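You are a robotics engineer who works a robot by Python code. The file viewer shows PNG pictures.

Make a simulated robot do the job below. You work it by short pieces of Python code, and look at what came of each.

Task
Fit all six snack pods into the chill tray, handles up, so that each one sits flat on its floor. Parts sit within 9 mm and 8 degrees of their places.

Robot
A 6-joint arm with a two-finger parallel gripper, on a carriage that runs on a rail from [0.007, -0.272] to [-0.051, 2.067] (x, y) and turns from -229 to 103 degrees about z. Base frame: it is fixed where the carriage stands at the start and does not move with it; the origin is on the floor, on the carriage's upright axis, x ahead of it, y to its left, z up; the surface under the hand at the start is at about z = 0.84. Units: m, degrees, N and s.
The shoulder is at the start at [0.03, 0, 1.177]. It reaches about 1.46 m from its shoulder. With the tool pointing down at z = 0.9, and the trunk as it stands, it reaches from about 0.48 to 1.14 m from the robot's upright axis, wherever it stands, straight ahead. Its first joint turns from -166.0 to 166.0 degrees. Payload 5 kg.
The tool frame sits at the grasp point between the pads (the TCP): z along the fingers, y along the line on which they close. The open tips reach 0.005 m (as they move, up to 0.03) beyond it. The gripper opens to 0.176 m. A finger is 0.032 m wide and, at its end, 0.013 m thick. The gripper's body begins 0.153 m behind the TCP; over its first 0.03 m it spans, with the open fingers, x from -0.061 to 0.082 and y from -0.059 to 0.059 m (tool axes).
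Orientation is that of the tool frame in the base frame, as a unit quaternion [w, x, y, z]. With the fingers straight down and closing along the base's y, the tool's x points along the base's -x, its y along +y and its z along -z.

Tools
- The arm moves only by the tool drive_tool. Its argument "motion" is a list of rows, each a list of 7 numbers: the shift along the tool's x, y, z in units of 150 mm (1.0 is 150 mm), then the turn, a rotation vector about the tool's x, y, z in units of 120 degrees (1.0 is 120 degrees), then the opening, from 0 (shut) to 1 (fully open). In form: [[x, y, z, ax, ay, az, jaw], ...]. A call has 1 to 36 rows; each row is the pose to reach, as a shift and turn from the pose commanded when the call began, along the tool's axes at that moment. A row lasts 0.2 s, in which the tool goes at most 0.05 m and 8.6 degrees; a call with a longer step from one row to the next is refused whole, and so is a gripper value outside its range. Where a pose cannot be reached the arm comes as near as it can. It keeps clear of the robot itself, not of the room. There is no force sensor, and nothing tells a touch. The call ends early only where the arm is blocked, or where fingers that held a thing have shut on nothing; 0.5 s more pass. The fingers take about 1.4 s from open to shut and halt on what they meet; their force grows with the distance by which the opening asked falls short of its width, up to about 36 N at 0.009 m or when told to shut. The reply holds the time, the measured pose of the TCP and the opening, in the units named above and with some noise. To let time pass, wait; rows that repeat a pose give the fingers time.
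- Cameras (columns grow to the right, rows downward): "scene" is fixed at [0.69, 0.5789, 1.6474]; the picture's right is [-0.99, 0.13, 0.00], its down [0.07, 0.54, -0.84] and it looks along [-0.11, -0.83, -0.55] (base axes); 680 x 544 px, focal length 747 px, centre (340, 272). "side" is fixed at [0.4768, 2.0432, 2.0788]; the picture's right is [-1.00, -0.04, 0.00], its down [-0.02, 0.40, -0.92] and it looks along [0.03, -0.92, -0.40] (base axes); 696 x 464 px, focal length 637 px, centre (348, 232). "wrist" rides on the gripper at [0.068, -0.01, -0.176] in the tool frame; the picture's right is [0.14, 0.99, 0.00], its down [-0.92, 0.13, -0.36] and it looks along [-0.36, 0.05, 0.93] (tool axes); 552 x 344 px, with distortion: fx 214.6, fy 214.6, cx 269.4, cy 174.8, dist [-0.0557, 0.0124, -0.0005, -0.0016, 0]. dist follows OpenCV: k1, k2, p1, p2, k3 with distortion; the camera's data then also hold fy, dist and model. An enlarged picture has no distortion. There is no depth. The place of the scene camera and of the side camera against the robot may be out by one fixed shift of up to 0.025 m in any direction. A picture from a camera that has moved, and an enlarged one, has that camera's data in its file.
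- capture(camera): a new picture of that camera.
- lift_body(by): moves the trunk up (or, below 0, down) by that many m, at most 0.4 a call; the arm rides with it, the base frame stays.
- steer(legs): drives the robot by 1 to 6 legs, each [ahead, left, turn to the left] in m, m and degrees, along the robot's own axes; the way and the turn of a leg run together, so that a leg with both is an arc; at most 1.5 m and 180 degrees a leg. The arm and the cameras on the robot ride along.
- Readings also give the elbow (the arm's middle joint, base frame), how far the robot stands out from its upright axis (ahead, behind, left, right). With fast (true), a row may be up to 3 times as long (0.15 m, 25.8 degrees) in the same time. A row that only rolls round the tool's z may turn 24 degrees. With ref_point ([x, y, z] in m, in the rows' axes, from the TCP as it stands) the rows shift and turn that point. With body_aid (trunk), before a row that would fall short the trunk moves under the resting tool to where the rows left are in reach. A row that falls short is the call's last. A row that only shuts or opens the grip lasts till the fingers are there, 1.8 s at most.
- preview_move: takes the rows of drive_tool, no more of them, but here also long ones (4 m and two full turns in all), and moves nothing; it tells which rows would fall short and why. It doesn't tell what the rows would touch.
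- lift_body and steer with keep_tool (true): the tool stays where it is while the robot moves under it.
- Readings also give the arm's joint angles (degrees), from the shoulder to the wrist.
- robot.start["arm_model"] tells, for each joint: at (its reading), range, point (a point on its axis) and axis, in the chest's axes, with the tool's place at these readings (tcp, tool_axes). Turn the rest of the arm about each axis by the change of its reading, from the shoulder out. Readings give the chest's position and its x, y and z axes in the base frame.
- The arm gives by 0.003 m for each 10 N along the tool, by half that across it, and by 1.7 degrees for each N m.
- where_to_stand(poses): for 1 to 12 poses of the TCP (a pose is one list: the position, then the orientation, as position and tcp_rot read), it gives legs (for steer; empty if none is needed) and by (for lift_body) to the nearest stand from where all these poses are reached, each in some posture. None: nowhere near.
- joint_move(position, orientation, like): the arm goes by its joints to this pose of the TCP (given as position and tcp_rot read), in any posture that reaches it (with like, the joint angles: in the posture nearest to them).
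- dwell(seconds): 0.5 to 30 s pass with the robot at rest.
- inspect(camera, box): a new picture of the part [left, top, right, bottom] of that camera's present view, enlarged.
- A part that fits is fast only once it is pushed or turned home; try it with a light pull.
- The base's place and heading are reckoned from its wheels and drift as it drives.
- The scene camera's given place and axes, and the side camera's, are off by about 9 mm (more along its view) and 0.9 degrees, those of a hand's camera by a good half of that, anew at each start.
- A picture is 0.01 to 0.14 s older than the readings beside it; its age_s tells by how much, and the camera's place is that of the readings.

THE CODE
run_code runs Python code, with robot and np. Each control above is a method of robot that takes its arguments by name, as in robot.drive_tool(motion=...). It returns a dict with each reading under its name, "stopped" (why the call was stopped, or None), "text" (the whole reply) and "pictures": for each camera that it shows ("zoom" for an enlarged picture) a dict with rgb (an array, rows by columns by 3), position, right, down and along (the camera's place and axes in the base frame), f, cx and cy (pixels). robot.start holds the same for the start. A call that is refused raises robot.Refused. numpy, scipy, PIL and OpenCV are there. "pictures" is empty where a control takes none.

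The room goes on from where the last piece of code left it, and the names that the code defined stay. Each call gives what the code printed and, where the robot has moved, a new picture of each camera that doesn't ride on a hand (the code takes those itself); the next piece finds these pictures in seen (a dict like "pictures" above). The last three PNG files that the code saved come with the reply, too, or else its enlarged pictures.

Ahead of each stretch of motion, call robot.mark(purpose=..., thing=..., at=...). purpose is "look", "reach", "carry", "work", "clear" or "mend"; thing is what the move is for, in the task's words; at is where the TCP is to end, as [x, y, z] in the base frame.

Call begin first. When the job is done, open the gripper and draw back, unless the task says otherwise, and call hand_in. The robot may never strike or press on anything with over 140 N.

Request:
begin()

```text
The code runs in /workdir/runs/start0.
t: 0.0
position: [0.4976, -0.5692, 1.18]
tcp_rot: [0.001, 0.0, 1.0, 0.0]
width: 0.1763
joint angles: [50.6, 25.9, 0.0, 98.6, 0.0, 55.5, -50.6]
elbow: [0.2369, -0.2515, 1.741]
trunk travel left (down, up): [-0.144, 0.206]
robot x, y, heading: [0.0006, -0.0002, -0.2]
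stands out: [0.567, 0.247, 2.3, 0.689]
chest position: [0.0003, -0.0004, 1.1775]
chest axes: [[1.0, 0.0, 0.0], [0.0, 1.0, 0.0], [0.0, 0.0, 1.0]]
at 0 s; pictures: scene, side
```

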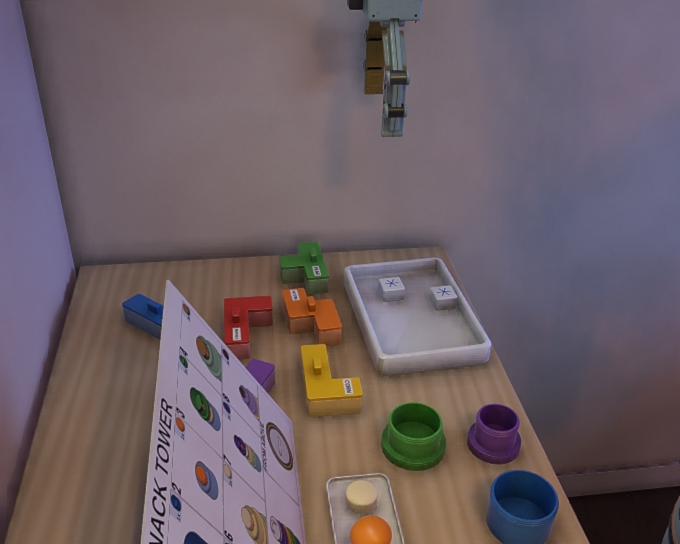

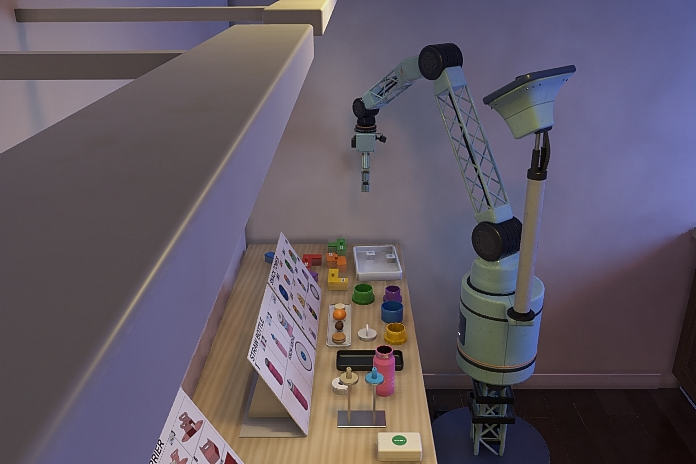

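```python
from PIL import Image
import cv2, json
print({k:(v if k!='pictures' else list(v.keys())) for k,v in robot.start.items()})
w=robot.capture(camera='wrist')
print(w['text'])
Image.fromarray(w['pictures']['wrist']['rgb']).save('w0.png')
z=robot.inspect(camera='scene',box=[100,220,380,440])
Image.fromarray(z['pictures']['zoom']['rgb']).save('z0.png')
z2=robot.inspect(camera='scene',box=[320,230,510,390])
Image.fromarray(z2['pictures']['zoom']['rgb']).save('z1.png')
print({k:v for k,v in z['pictures']['zoom'].items() if k!='rgb'})
print({k:v for k,v in w['pictures']['wrist'].items() if k!='rgb'})
```

```text
{'stopped': None, 'text': 't: 0.0\nposition: [0.4976, -0.5692, 1.18]\ntcp_rot: [0.001, 0.0, 1.0, 0.0]\nwidth: 0.1763\njoint angles: [50.6, 25.9, 0.0, 98.6, 0.0, 55.5, -50.6]\nelbow: [0.2369, -0.2515, 1.741]\ntrunk travel left (down, up): [-0.144, 0.206]\nrobot x, y, heading: [0.0006, -0.0002, -0.2]\nstands out: [0.567, 0.247, 2.3, 0.689]\nchest position: [0.0003, -0.0004, 1.1775]\nchest axes: [[1.0, 0.0, 0.0], [0.0, 1.0, 0.0], [0.0, 0.0, 1.0]]', 't': 0.0, 'position': [0.4976, -0.5692, 1.18], 'tcp_rot': [0.001, 0.0, 1.0, 0.0], 'width': 0.1763, 'joint angles': [50.6, 25.9, 0.0, 98.6, 0.0, 55.5, -50.6], 'elbow': [0.2369, -0.2515, 1.741], 'trunk travel left (down, up)': [-0.144, 0.206], 'robot x, y, heading': [0.0006, -0.0002, -0.2], 'stands out': [0.567, 0.247, 2.3, 0.689], 'chest position': [0.0003, -0.0004, 1.1775], 'chest axes': [[1.0, 0.0, 0.0], [0.0, 1.0, 0.0], [0.0, 0.0, 1.0]], 'pictures': ['scene', 'wrist', 'side'], 'arm_model': {'at': [50.58, 25.87, 0.0, 98.62, -0.01, 55.51, -50.58], 'range': [[-164.0, 164.0], [-84.0, 118.0], [0.0, 0.0], [2.0, 147.0], [-164.0, 164.0], [-115.0, 115.0], [-172.0, 172.0]], 'point': [[0.03, 0.0, -0.178], [0.03, 0.0, 0.0], [0.084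, -0.0657, 0.1754], [0.2357, -0.2503, 0.5649], [0.3307, -0.3658, 0.5167], [0.4981, -0.5695, 0.3356], [0.4981, -0.5695, 0.2656]], 'axis': [[0.0, 0.0, -1.0], [0.7725, 0.635, 0.0], [0.0, 0.0, 0.0], [0.7725, 0.635, 0.0], [0.5234, -0.6368, -0.5662], [0.7725, 0.635, -0.0001], [-0.0001, -0.0001, -1.0]], 'slides': [False, False, False, False, False, False, False], 'tcp': [0.498, -0.5695, 0.0026], 'tool_axes': [[-1.0, 0.0, 0.0001], [0.0, 1.0, -0.0001], [-0.0001, -0.0001, -1.0]]}}
taken
{'position': array([0.69  , 0.5789, 1.6474]), 'right': array([-0.9911,  0.1332,  0.    ]), 'down': array([ 0.073 ,  0.5428, -0.8367]), 'along': array([-0.1115, -0.8292, -0.5477]), 'f': 1814.9, 'cx': 582.9, 'cy': 131.1, 'age_s': 0.036}
{'position': array([ 0.4289, -0.5783,  1.3548]), 'right': array([-0.1391,  0.9903,  0.0021]), 'down': array([0.9234, 0.1289, 0.3615]), 'along': array([ 0.3578,  0.0522, -0.9323]), 'f': 214.6, 'cx': 269.4, 'cy': 174.8, 'fy': 214.6, 'dist': array([-0.0557,  0.0124, -0.0005, -0.0016,  0.    ]), 'model': 'radial', 'age_s': 0.021}
at 0 s; pictures: w0.png, z0.png, z1.png
```

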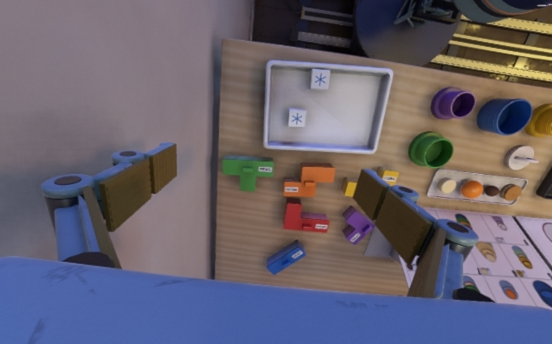

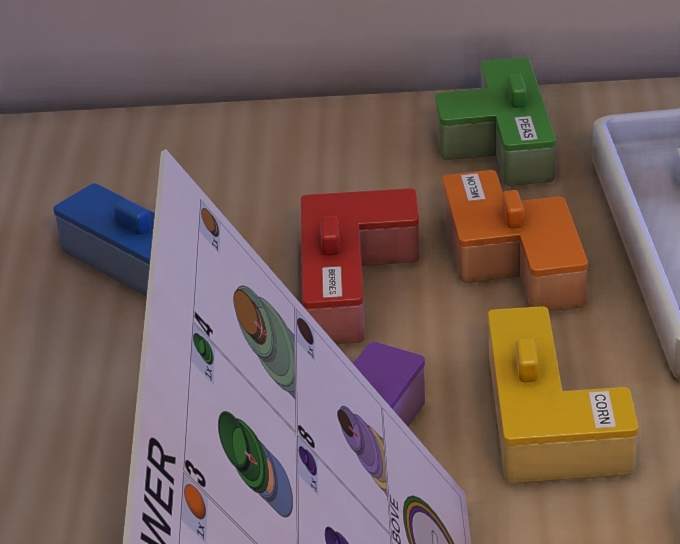

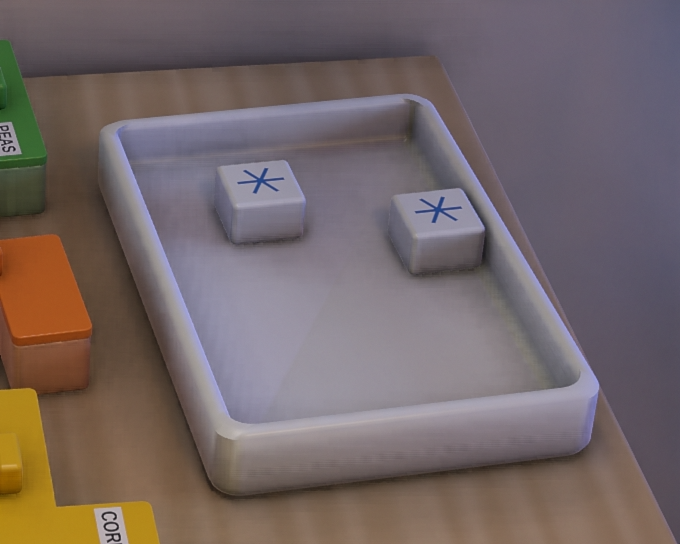

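```python
def zoom(cam,box,name):
    z=robot.inspect(camera=cam,box=box)['pictures']['zoom']
    Image.fromarray(z['rgb']).save(name+'.png')
    print(name,z['rgb'].shape,{k:v for k,v in z.items() if k!='rgb'})
    return z
P={}
P['s0']=z['pictures']['zoom'];P['s1']=z2['pictures']['zoom'];P['w0']=w['pictures']['wrist']
P['wt']=zoom('wrist',[250,50,410,165],'wt')
P['wp']=zoom('wrist',[210,140,410,285],'wp')
P['sd']=zoom('side',[250,225,415,305],'sd')
```

```text
wt (347, 552, 3) {'position': array([ 0.4289, -0.5783,  1.3548]), 'right': array([-0.1391,  0.9903,  0.0021]), 'down': array([0.9234, 0.1289, 0.3615]), 'along': array([ 0.3578,  0.0522, -0.9323]), 'f': 619.3, 'cx': 92.6, 'cy': 374.7, 'age_s': 0.021}
wp (347, 552, 3) {'position': array([ 0.4289, -0.5783,  1.3548]), 'right': array([-0.1391,  0.9903,  0.0021]), 'down': array([0.9234, 0.1289, 0.3615]), 'along': array([ 0.3578,  0.0522, -0.9323]), 'f': 495.0, 'cx': 176.7, 'cy': 82.2, 'age_s': 0.021}
sd (464, 696, 3) {'position': array([0.4768, 2.0432, 2.0788]), 'right': array([-0.9993, -0.038 ,  0.    ]), 'down': array([-0.0152,  0.4001, -0.9164]), 'along': array([ 0.0348, -0.9157, -0.4004]), 'f': 2688.7, 'cx': 413.4, 'cy': 92.8, 'age_s': 0.045}
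at 0 s; pictures: wt.png, wp.png, sd.png
```

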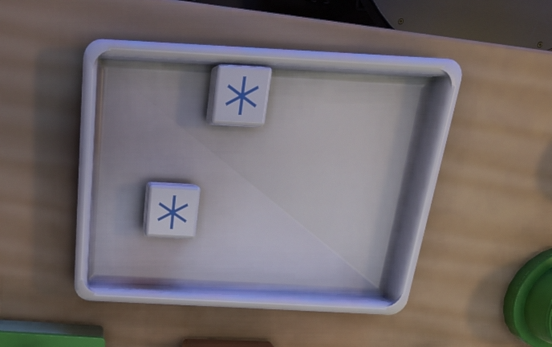

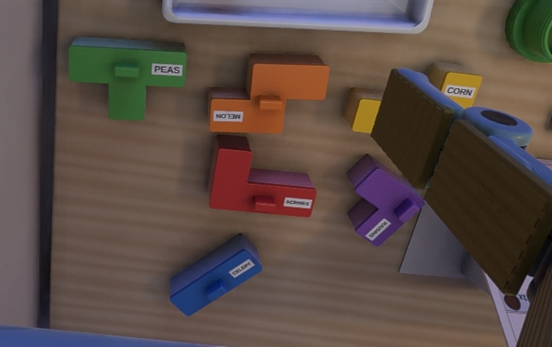

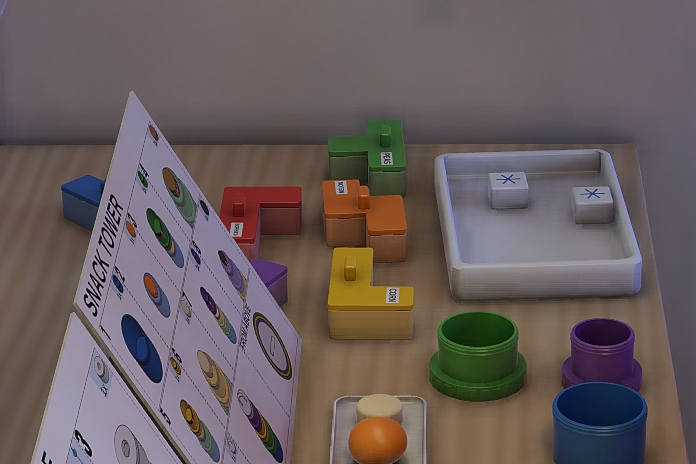

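```python
P['w_g']=zoom('wrist',[215,145,307,202],'w_g')
P['w_r']=zoom('wrist',[275,190,380,255],'w_r')
P['s_y']=zoom('scene',[270,325,390,421],'s_y')
```

```text
w_g (347, 552, 3) {'position': array([ 0.4289, -0.5783,  1.3548]), 'right': array([-0.1391,  0.9903,  0.0021]), 'down': array([0.9234, 0.1289, 0.3615]), 'along': array([ 0.3578,  0.0522, -0.9323]), 'f': 1283.2, 'cx': 326.3, 'cy': 180.9, 'age_s': 0.021}
w_r (347, 552, 3) {'position': array([ 0.4289, -0.5783,  1.3548]), 'right': array([-0.1391,  0.9903,  0.0021]), 'down': array([0.9234, 0.1289, 0.3615]), 'along': array([ 0.3578,  0.0522, -0.9323]), 'f': 1098.4, 'cx': -28.7, 'cy': -76.0, 'age_s': 0.021}
s_y (544, 680, 3) {'position': array([0.69  , 0.5789, 1.6474]), 'right': array([-0.9911,  0.1332,  0.    ]), 'down': array([ 0.073 ,  0.5428, -0.8367]), 'along': array([-0.1115, -0.8292, -0.5477]), 'f': 4234.8, 'cx': 396.7, 'cy': -300.3, 'age_s': 0.036}
at 0 s; pictures: w_g.png, w_r.png, s_y.png
```

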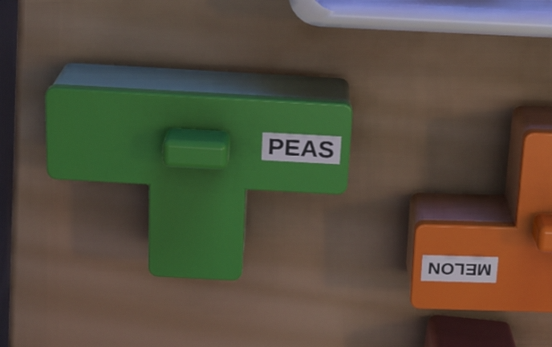

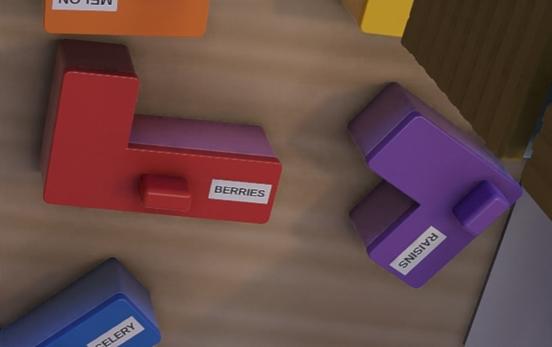

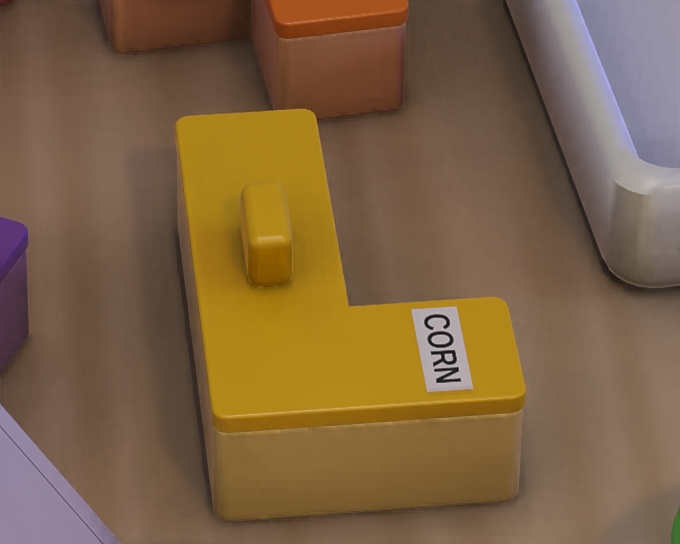

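```python
from scipy.spatial.transform import Rotation as Rot
from scipy.optimize import least_squares
import time, pickle
def camR(p):
    R=np.stack([p['right'],p['down'],p['along']],1)
    U,_,Vt=np.linalg.svd(R); return U@Vt
def mosaic(cam,box,scale=5.0):
    W,H={'wrist':(552,344),'scene':(680,544),'side':(696,464)}[cam]
    f0={'wrist':214.6,'scene':747,'side':637}[cam]
    tw,th=int(W/scale),int(H/scale)
    nx=max(1,int(np.ceil((box[2]-box[0]-tw)/(tw*0.85)))+1); ny=max(1,int(np.ceil((box[3]-box[1]-th)/(th*0.85)))+1)
    tiles=[]
    for y in np.linspace(box[1],max(box[1],box[3]-th),ny):
        for x in np.linspace(box[0],max(box[0],box[2]-tw),nx):
            x=int(min(x,W-tw));y=int(min(y,H-th))
            tiles.append(robot.inspect(camera=cam,box=[x,y,x+tw,y+th])['pictures']['zoom'])
    f=f0*scale
    lo=np.min([[(0-t['cx'])/t['f'],(0-t['cy'])/t['f']] for t in tiles],0)
    hi=np.max([[(t['rgb'].shape[1]-t['cx'])/t['f'],(t['rgb'].shape[0]-t['cy'])/t['f']] for t in tiles],0)
    cx,cy=-lo*f; Wm,Hm=np.ceil((hi-lo)*f).astype(int)
    acc=np.zeros((Hm,Wm,3),np.float32); wt=np.zeros((Hm,Wm),np.float32)
    for t in tiles:
        s=f/t['f']; M=np.array([[s,0,cx-s*t['cx']],[0,s,cy-s*t['cy']]])
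        h,w_=t['rgb'].shape[:2]
        m=np.minimum.outer(np.minimum(np.arange(h),np.arange(h)[::-1]),np.minimum(np.arange(w_),np.arange(w_)[::-1])).astype(np.float32)
        m=np.clip(m-1,0,25)*(t['rgb'].sum(2)>0)
        m=m.astype(np.float32)
        acc+=cv2.warpAffine(t['rgb'].astype(np.float32)*m[...,None],M,(Wm,Hm)); wt+=cv2.warpAffine(m,M,(Wm,Hm))
    img=(acc/np.maximum(wt,1e-6)[...,None]).clip(0,255).astype(np.uint8)
    pos=np.array([t['position'] for t in tiles]); Rm=Rot.from_matrix([camR(t) for t in tiles])
    return dict(rgb=img,f=f,cx=cx,cy=cy,position=pos.mean(0),R=Rm.mean().as_matrix(),cam=cam,n=len(tiles),pstd=pos.std(0))
t0=time.time()
V={}
V['w0']=mosaic('wrist',[205,40,470,290],5)
print(time.time()-t0,V['w0']['n'],V['w0']['pstd'])
V['sc']=mosaic('scene',[105,225,510,430],5)
V['sd']=mosaic('side',[255,225,415,305],6)
print(time.time()-t0)
for k in V: Image.fromarray(V[k]['rgb']).save(k+'_m.png'); print(k,V[k]['rgb'].shape,V[k]['cx'],V[k]['cy'])
```

```text
6.5033118724823 15 [1.66533454e-16 2.22044605e-16 4.44089210e-16]
14.639267444610596
w0 (1332, 1396, 3) 329.56355487746737 716.3569092395749
sc (1029, 2025, 3) 1174.4968688112187 236.89851736873092
sd (482, 960, 3) 557.6352464374428 42.97189175055563
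at 0 s; pictures: w0_m.png, sd_m.png
```

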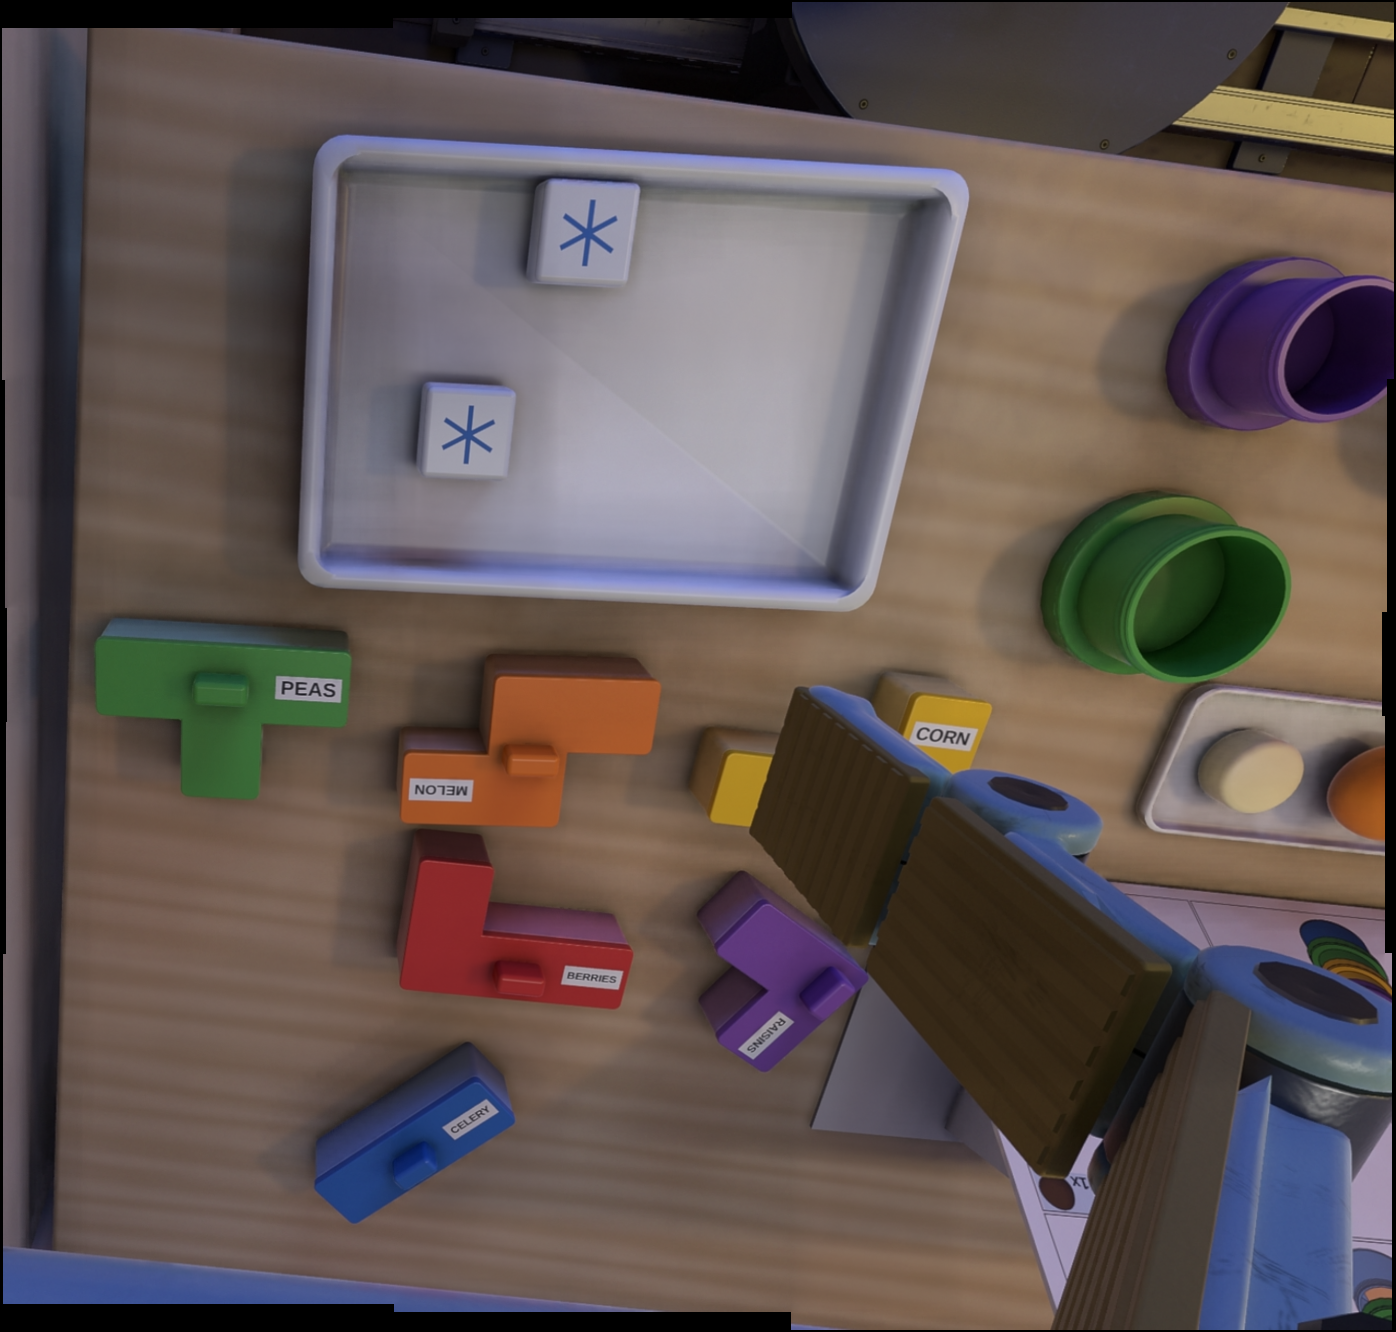

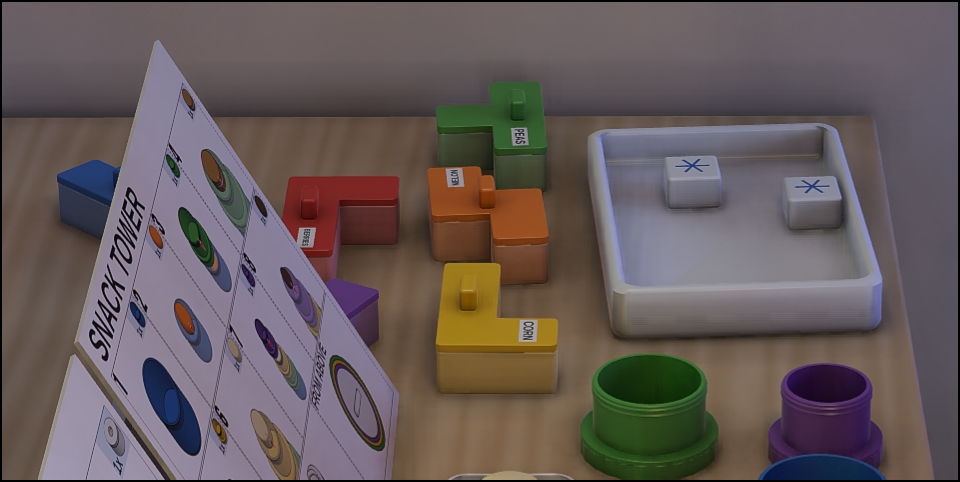

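View /workdir/runs/start0/sc_m.png

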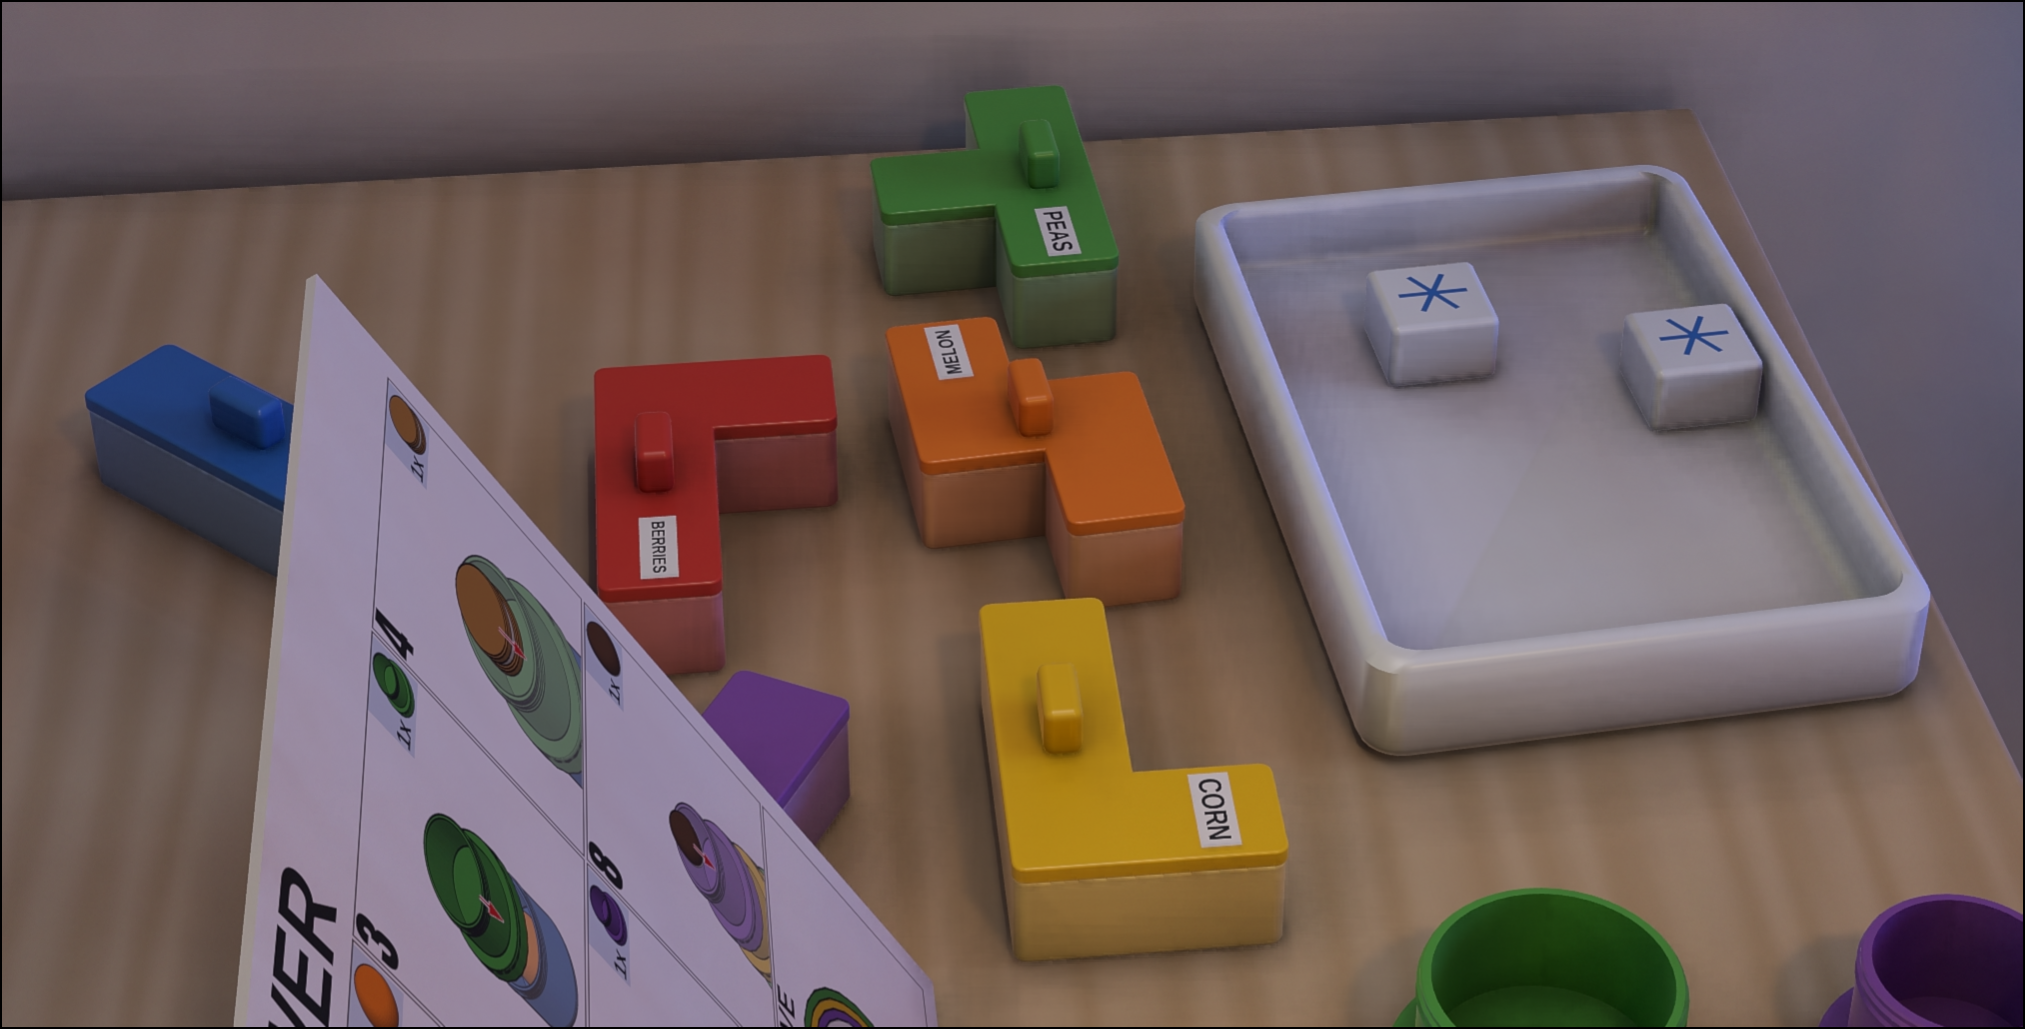

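```python
def proj(v,X,pos=None,R=None):
    pos=v.get('p2',v['position']) if pos is None else pos; R=v.get('R2',v['R']) if R is None else R
    c=(np.atleast_2d(X)-pos)@R
    return np.stack([v['cx']+v['f']*c[:,0]/c[:,2],v['cy']+v['f']*c[:,1]/c[:,2]],1)
def ray(v,uv):
    R=v.get('R2',v['R']); d=R@np.array([(uv[0]-v['cx'])/v['f'],(uv[1]-v['cy'])/v['f'],1]); return v.get('p2',v['position']),d/np.linalg.norm(d)
def onz(v,uv,z):
    o,d=ray(v,uv); return o+d*(z-o[2])/d[2]
def tri(obs):
    A=np.zeros((3,3));b=np.zeros(3)
    for k,uv in obs.items():
        o,d=ray(V[k],uv); M=np.eye(3)-np.outer(d,d); A+=M;b+=M@o
    return np.linalg.solve(A,b)
pts={'iceA':dict(w0=(589,233),sc=(1694,336),sd=(813,187)),'iceB':dict(w0=(469,435),sc=(1432,292),sd=(692,166)),
'g1':dict(w0=(276,676),sc=(1066,207),sd=(527,127)),'g2':dict(w0=(342,679),sc=(1081,253),sd=(528,146)),'g3':dict(w0=(340,703),sc=(1049,256),sd=(512,146)),'g4':dict(w0=(275,700),sc=(1035,209)),
'o1':dict(w0=(410,779),sc=(958,324),sd=(462,168)),'o2':dict(w0=(474,780),sc=(973,376)),'o3':dict(w0=(472,802),sc=(939,379),sd=(447,187)),'o4':dict(w0=(408,801),sc=(924,327)),
'r1':dict(w0=(564,965),sc=(675,516),sd=(316,227)),'r2':dict(w0=(623,969),sc=(679,577),sd=(314,248)),'r3':dict(w0=(620,990),sc=(641,579)),'r4':dict(w0=(561,986),sc=(639,517)),
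'y1':dict(w0=(915,722),sc=(1226,772),sd=(537,320)),'y2':dict(w0=(980,725),sc=(1241,845),sd=(537,342)),'y3':dict(w0=(972,751),sc=(1201,847),sd=(519,342))}
names=list(pts); X0=np.array([tri(pts[n]) for n in names])
cams=['w0','sc','sd']; sig={'w0':(0.003,0.005),'sc':(0.015,0.012),'sd':(0.015,0.012)}
def res(x):
    r=[];X=x[18:].reshape(-1,3)
    for i,k in enumerate(cams):
        d=x[6*i:6*i+6]; pos=V[k]['position']+d[:3]; R=Rot.from_rotvec(d[3:]).as_matrix()@V[k]['R']
        r+=list(d[:3]/sig[k][0])+list(d[3:]/sig[k][1])
        for j,n in enumerate(names):
            if k in pts[n]: r+=list(proj(V[k],X[j],pos,R)[0]-pts[n][k])
    return np.array(r)
s=least_squares(res,np.r_[np.zeros(18),X0.ravel()],x_scale=0.001)
np.set_printoptions(precision=4,suppress=True,linewidth=160)
print(s.cost,s.x[:18].reshape(3,6))
for n,X in zip(names,s.x[18:].reshape(-1,3)): print(n,X)
for i,k in enumerate(cams):
    d=s.x[6*i:6*i+6]; V[k]['p2']=V[k]['position']+d[:3]; V[k]['R2']=Rot.from_rotvec(d[3:]).as_matrix()@V[k]['R']
print('poster top corner',tri(dict(sc=(316,274),sd=(158,40))))
def ortho(v,z,xr,yr,res=0.0004):
    xs=np.arange(xr[0],xr[1],res); ys=np.arange(yr[0],yr[1],res)
    G=np.stack(np.meshgrid(xs,ys,indexing='ij'),-1); X=np.concatenate([G,np.full(G.shape[:2]+(1,),z)],-1)
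    uv=proj(v,X.reshape(-1,3)).reshape(len(xs),len(ys),2).astype(np.float32)
    return cv2.remap(v['rgb'],uv[...,0],uv[...,1],cv2.INTER_LINEAR)
zt=s.x[18:].reshape(-1,3)[2:,2].mean();print(zt)
Image.fromarray(ortho(V['w0'],zt,(0.3,0.98),(-0.7,-0.1),0.0005)).save('o_w.png')
Image.fromarray(ortho(V['sc'],zt,(0.3,0.98),(-0.7,-0.1),0.0005)).save('o_s.png')
```

```text
16.871773083287305 [[-0.0006 -0.0001  0.0012  0.0038 -0.0032 -0.0009]
 [ 0.0133 -0.0023 -0.0255  0.01    0.017   0.0232]
 [ 0.0028  0.0037 -0.0055 -0.0022 -0.0066 -0.0034]]
iceA [ 0.3889 -0.472   0.8663]
iceB [ 0.4767 -0.5064  0.8665]
g1 [ 0.6019 -0.5777  0.8633]
g2 [ 0.5992 -0.5458  0.8636]
g3 [ 0.6112 -0.5449  0.8637]
g4 [ 0.6138 -0.5766  0.8637]
o1 [ 0.6467 -0.5042  0.8642]
o2 [ 0.6433 -0.4722  0.8643]
o3 [ 0.6553 -0.4709  0.8646]
o4 [ 0.6588 -0.5032  0.8644]
r1 [ 0.7456 -0.403   0.8638]
r2 [ 0.7442 -0.3707  0.8638]
r3 [ 0.7564 -0.3695  0.865 ]
r4 [ 0.7575 -0.402   0.865 ]
y1 [ 0.5813 -0.2619  0.8648]
y2 [ 0.5802 -0.2296  0.865 ]
y3 [ 0.5925 -0.2291  0.8657]
poster top corner [ 0.8233 -0.2178  1.0898]
0.8643280803314111
at 0 s; pictures: o_w.png, o_s.png
```

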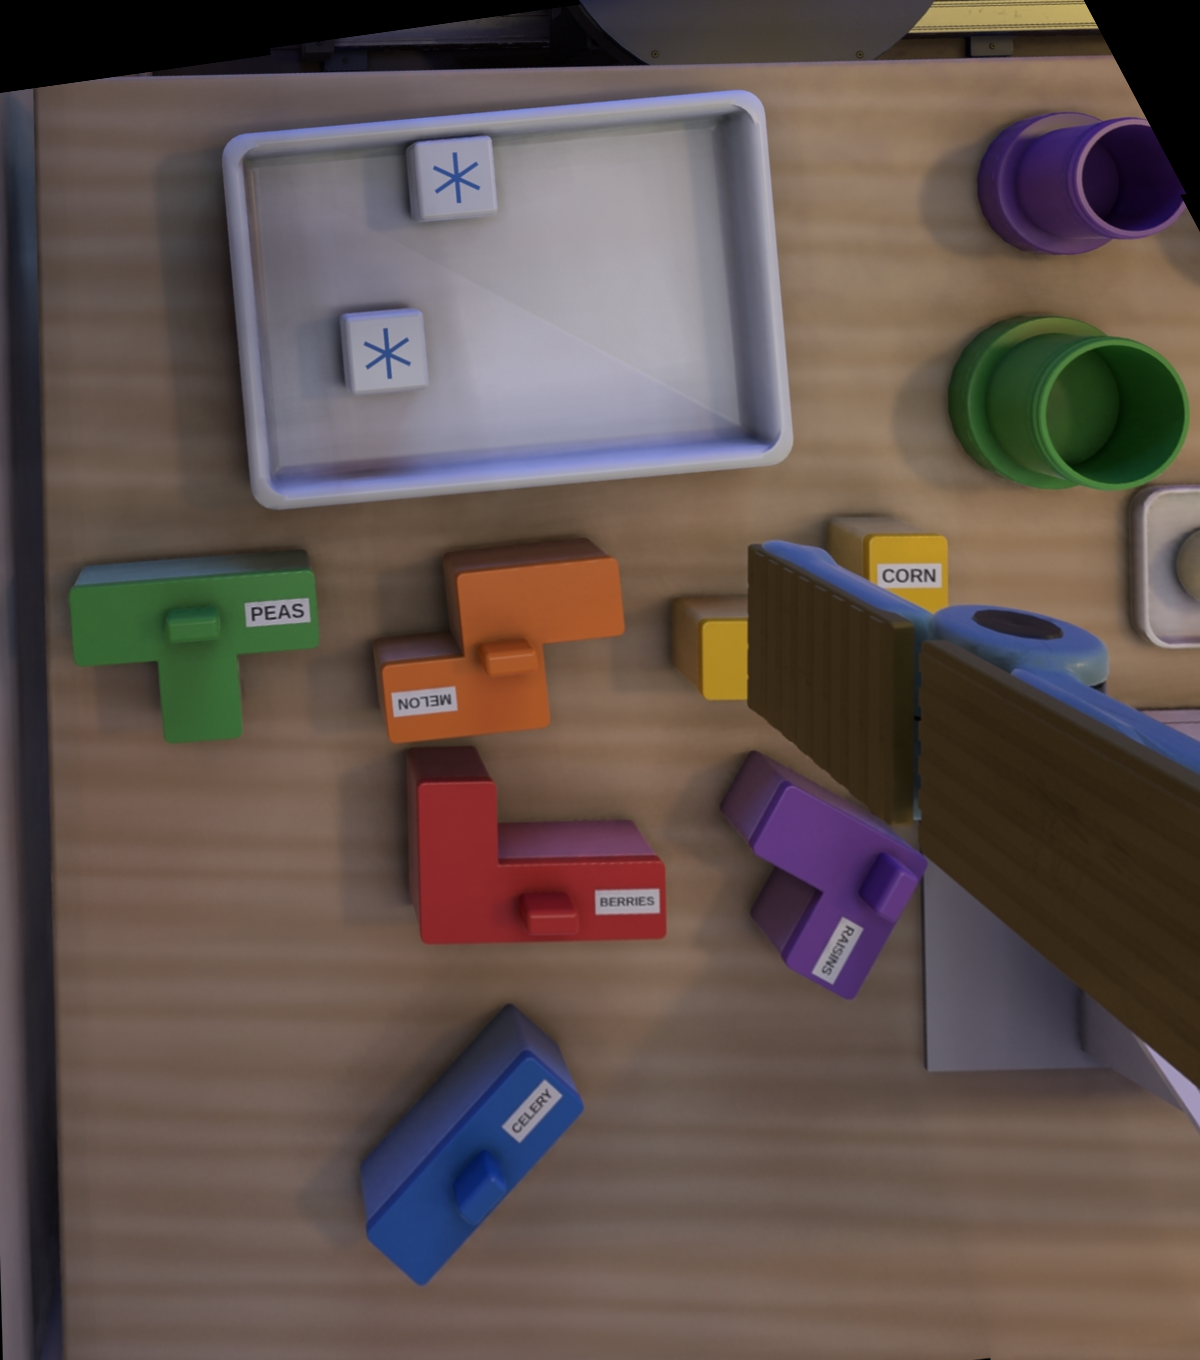

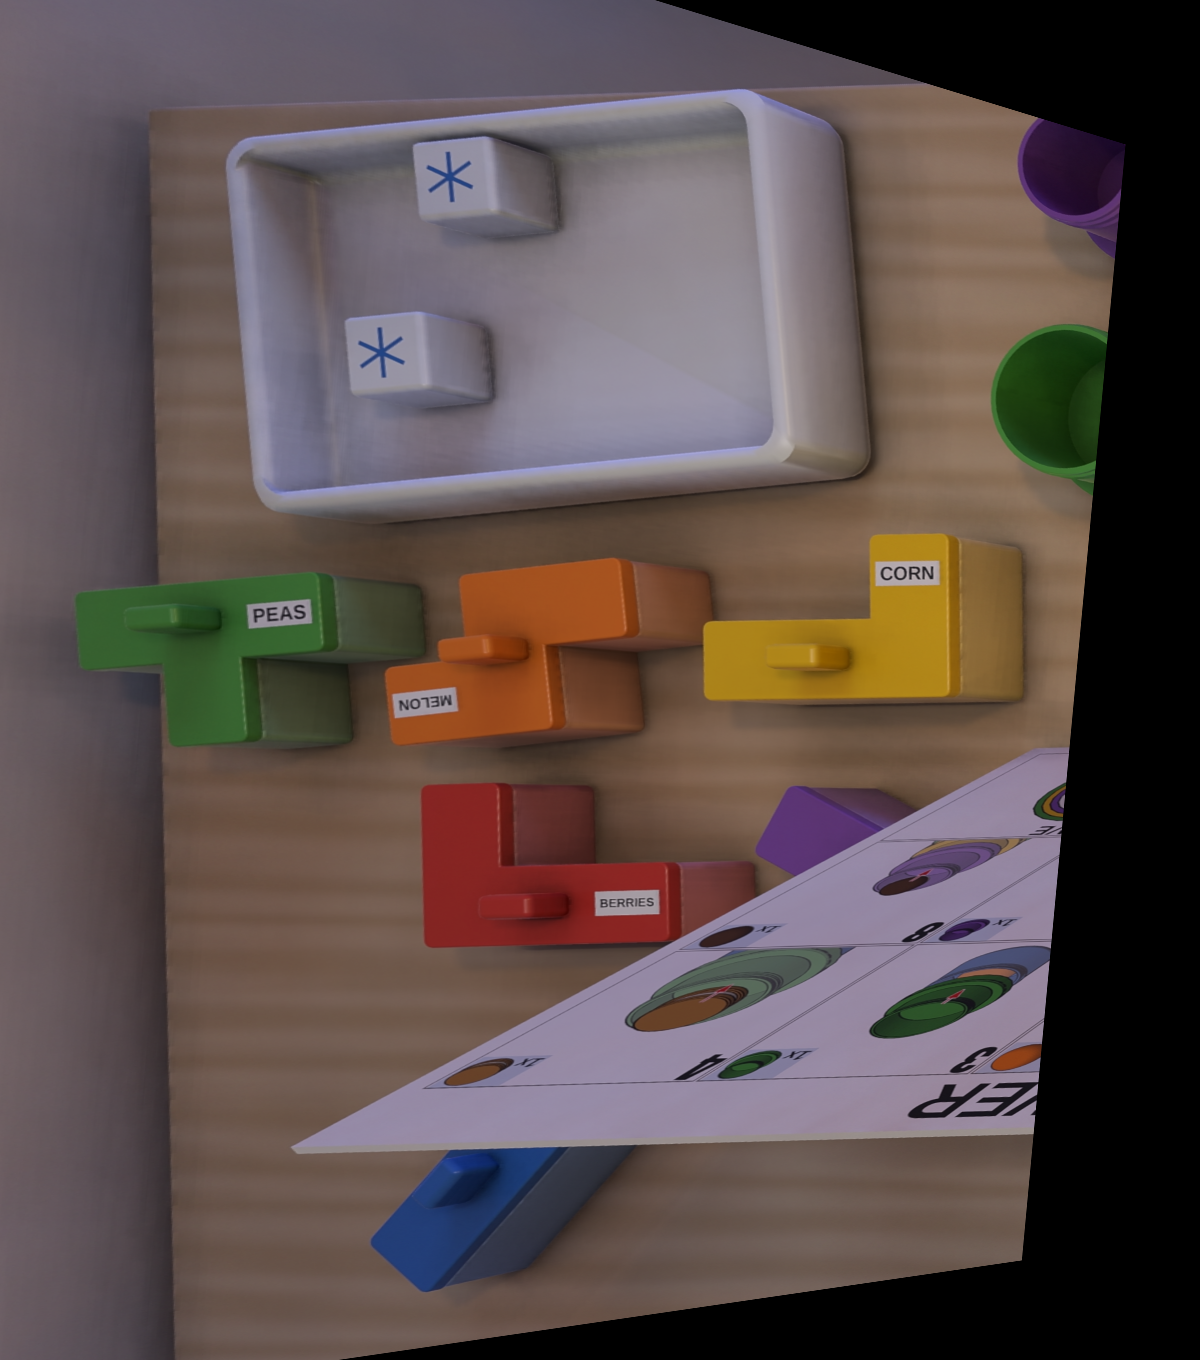

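```python
SH={'green':[(0,-1),(0,0),(0,1),(1,0)],'orange':[(-.5,0),(-.5,1),(.5,-1),(.5,0)],'yellow':[(0,-1),(0,0),(0,1),(-1,1)],
'red':[(0,-1),(0,0),(0,1),(-1,-1)],'purple':[(0,0),(0,1),(1,0)],'blue':[(0,-1),(0,0),(0,1)]}
free={(r,c) for r in range(4) for c in range(6)}-{(0,2),(2,1)}
def rot(cs,k):
    for _ in range(k): cs=[(-c,r) for r,c in cs]
    return cs
sols=[]
def solve(fr,left,cur):
    if not left: sols.append(dict(cur));return
    t=min(fr)
    for n in left:
        seen_=set()
        for k in range(4):
            cs=rot(SH[n],k); m=min(cs); o=(t[0]-m[0],t[1]-m[1]); S=frozenset((int(r+o[0]),int(c+o[1])) for r,c in cs)
            if S<=fr and S not in seen_:
                seen_.add(S); solve(fr-S,[x for x in left if x!=n],cur+[(n,(k,o,S))])
solve(free,list(SH),[])
for s_ in sols:
    g=[['*']*6 for _ in range(4)]
    for n,(k,o,S) in s_.items():
        for r,c in S:g[r][c]=n[0].upper()
    print('\n'.join(' '.join(r) for r in g),{n:(k*90,o) for n,(k,o,S) in s_.items()},'\n')
V['wf0']=mosaic('wrist',[30,120,490,300],4)
Image.fromarray(V['wf0']['rgb']).save('wf0.png')
V['scg0']=mosaic('scene',[320,0,456,150],5)
V['sdg0']=mosaic('side',[310,100,426,200],6)
Image.fromarray(V['scg0']['rgb']).save('scg0.png');Image.fromarray(V['sdg0']['rgb']).save('sdg0.png')
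```

```text
P P * B B B
P G G G O O
R * G O O Y
R R R Y Y Y {'purple': (0, (0, 0)), 'blue': (0, (0, 4)), 'green': (0, (1, 2)), 'orange': (0, (1.5, 4)), 'red': (0, (3, 1)), 'yellow': (0, (3, 4))}
at 0 s; pictures: wf0.png, scg0.png, sdg0.png
```

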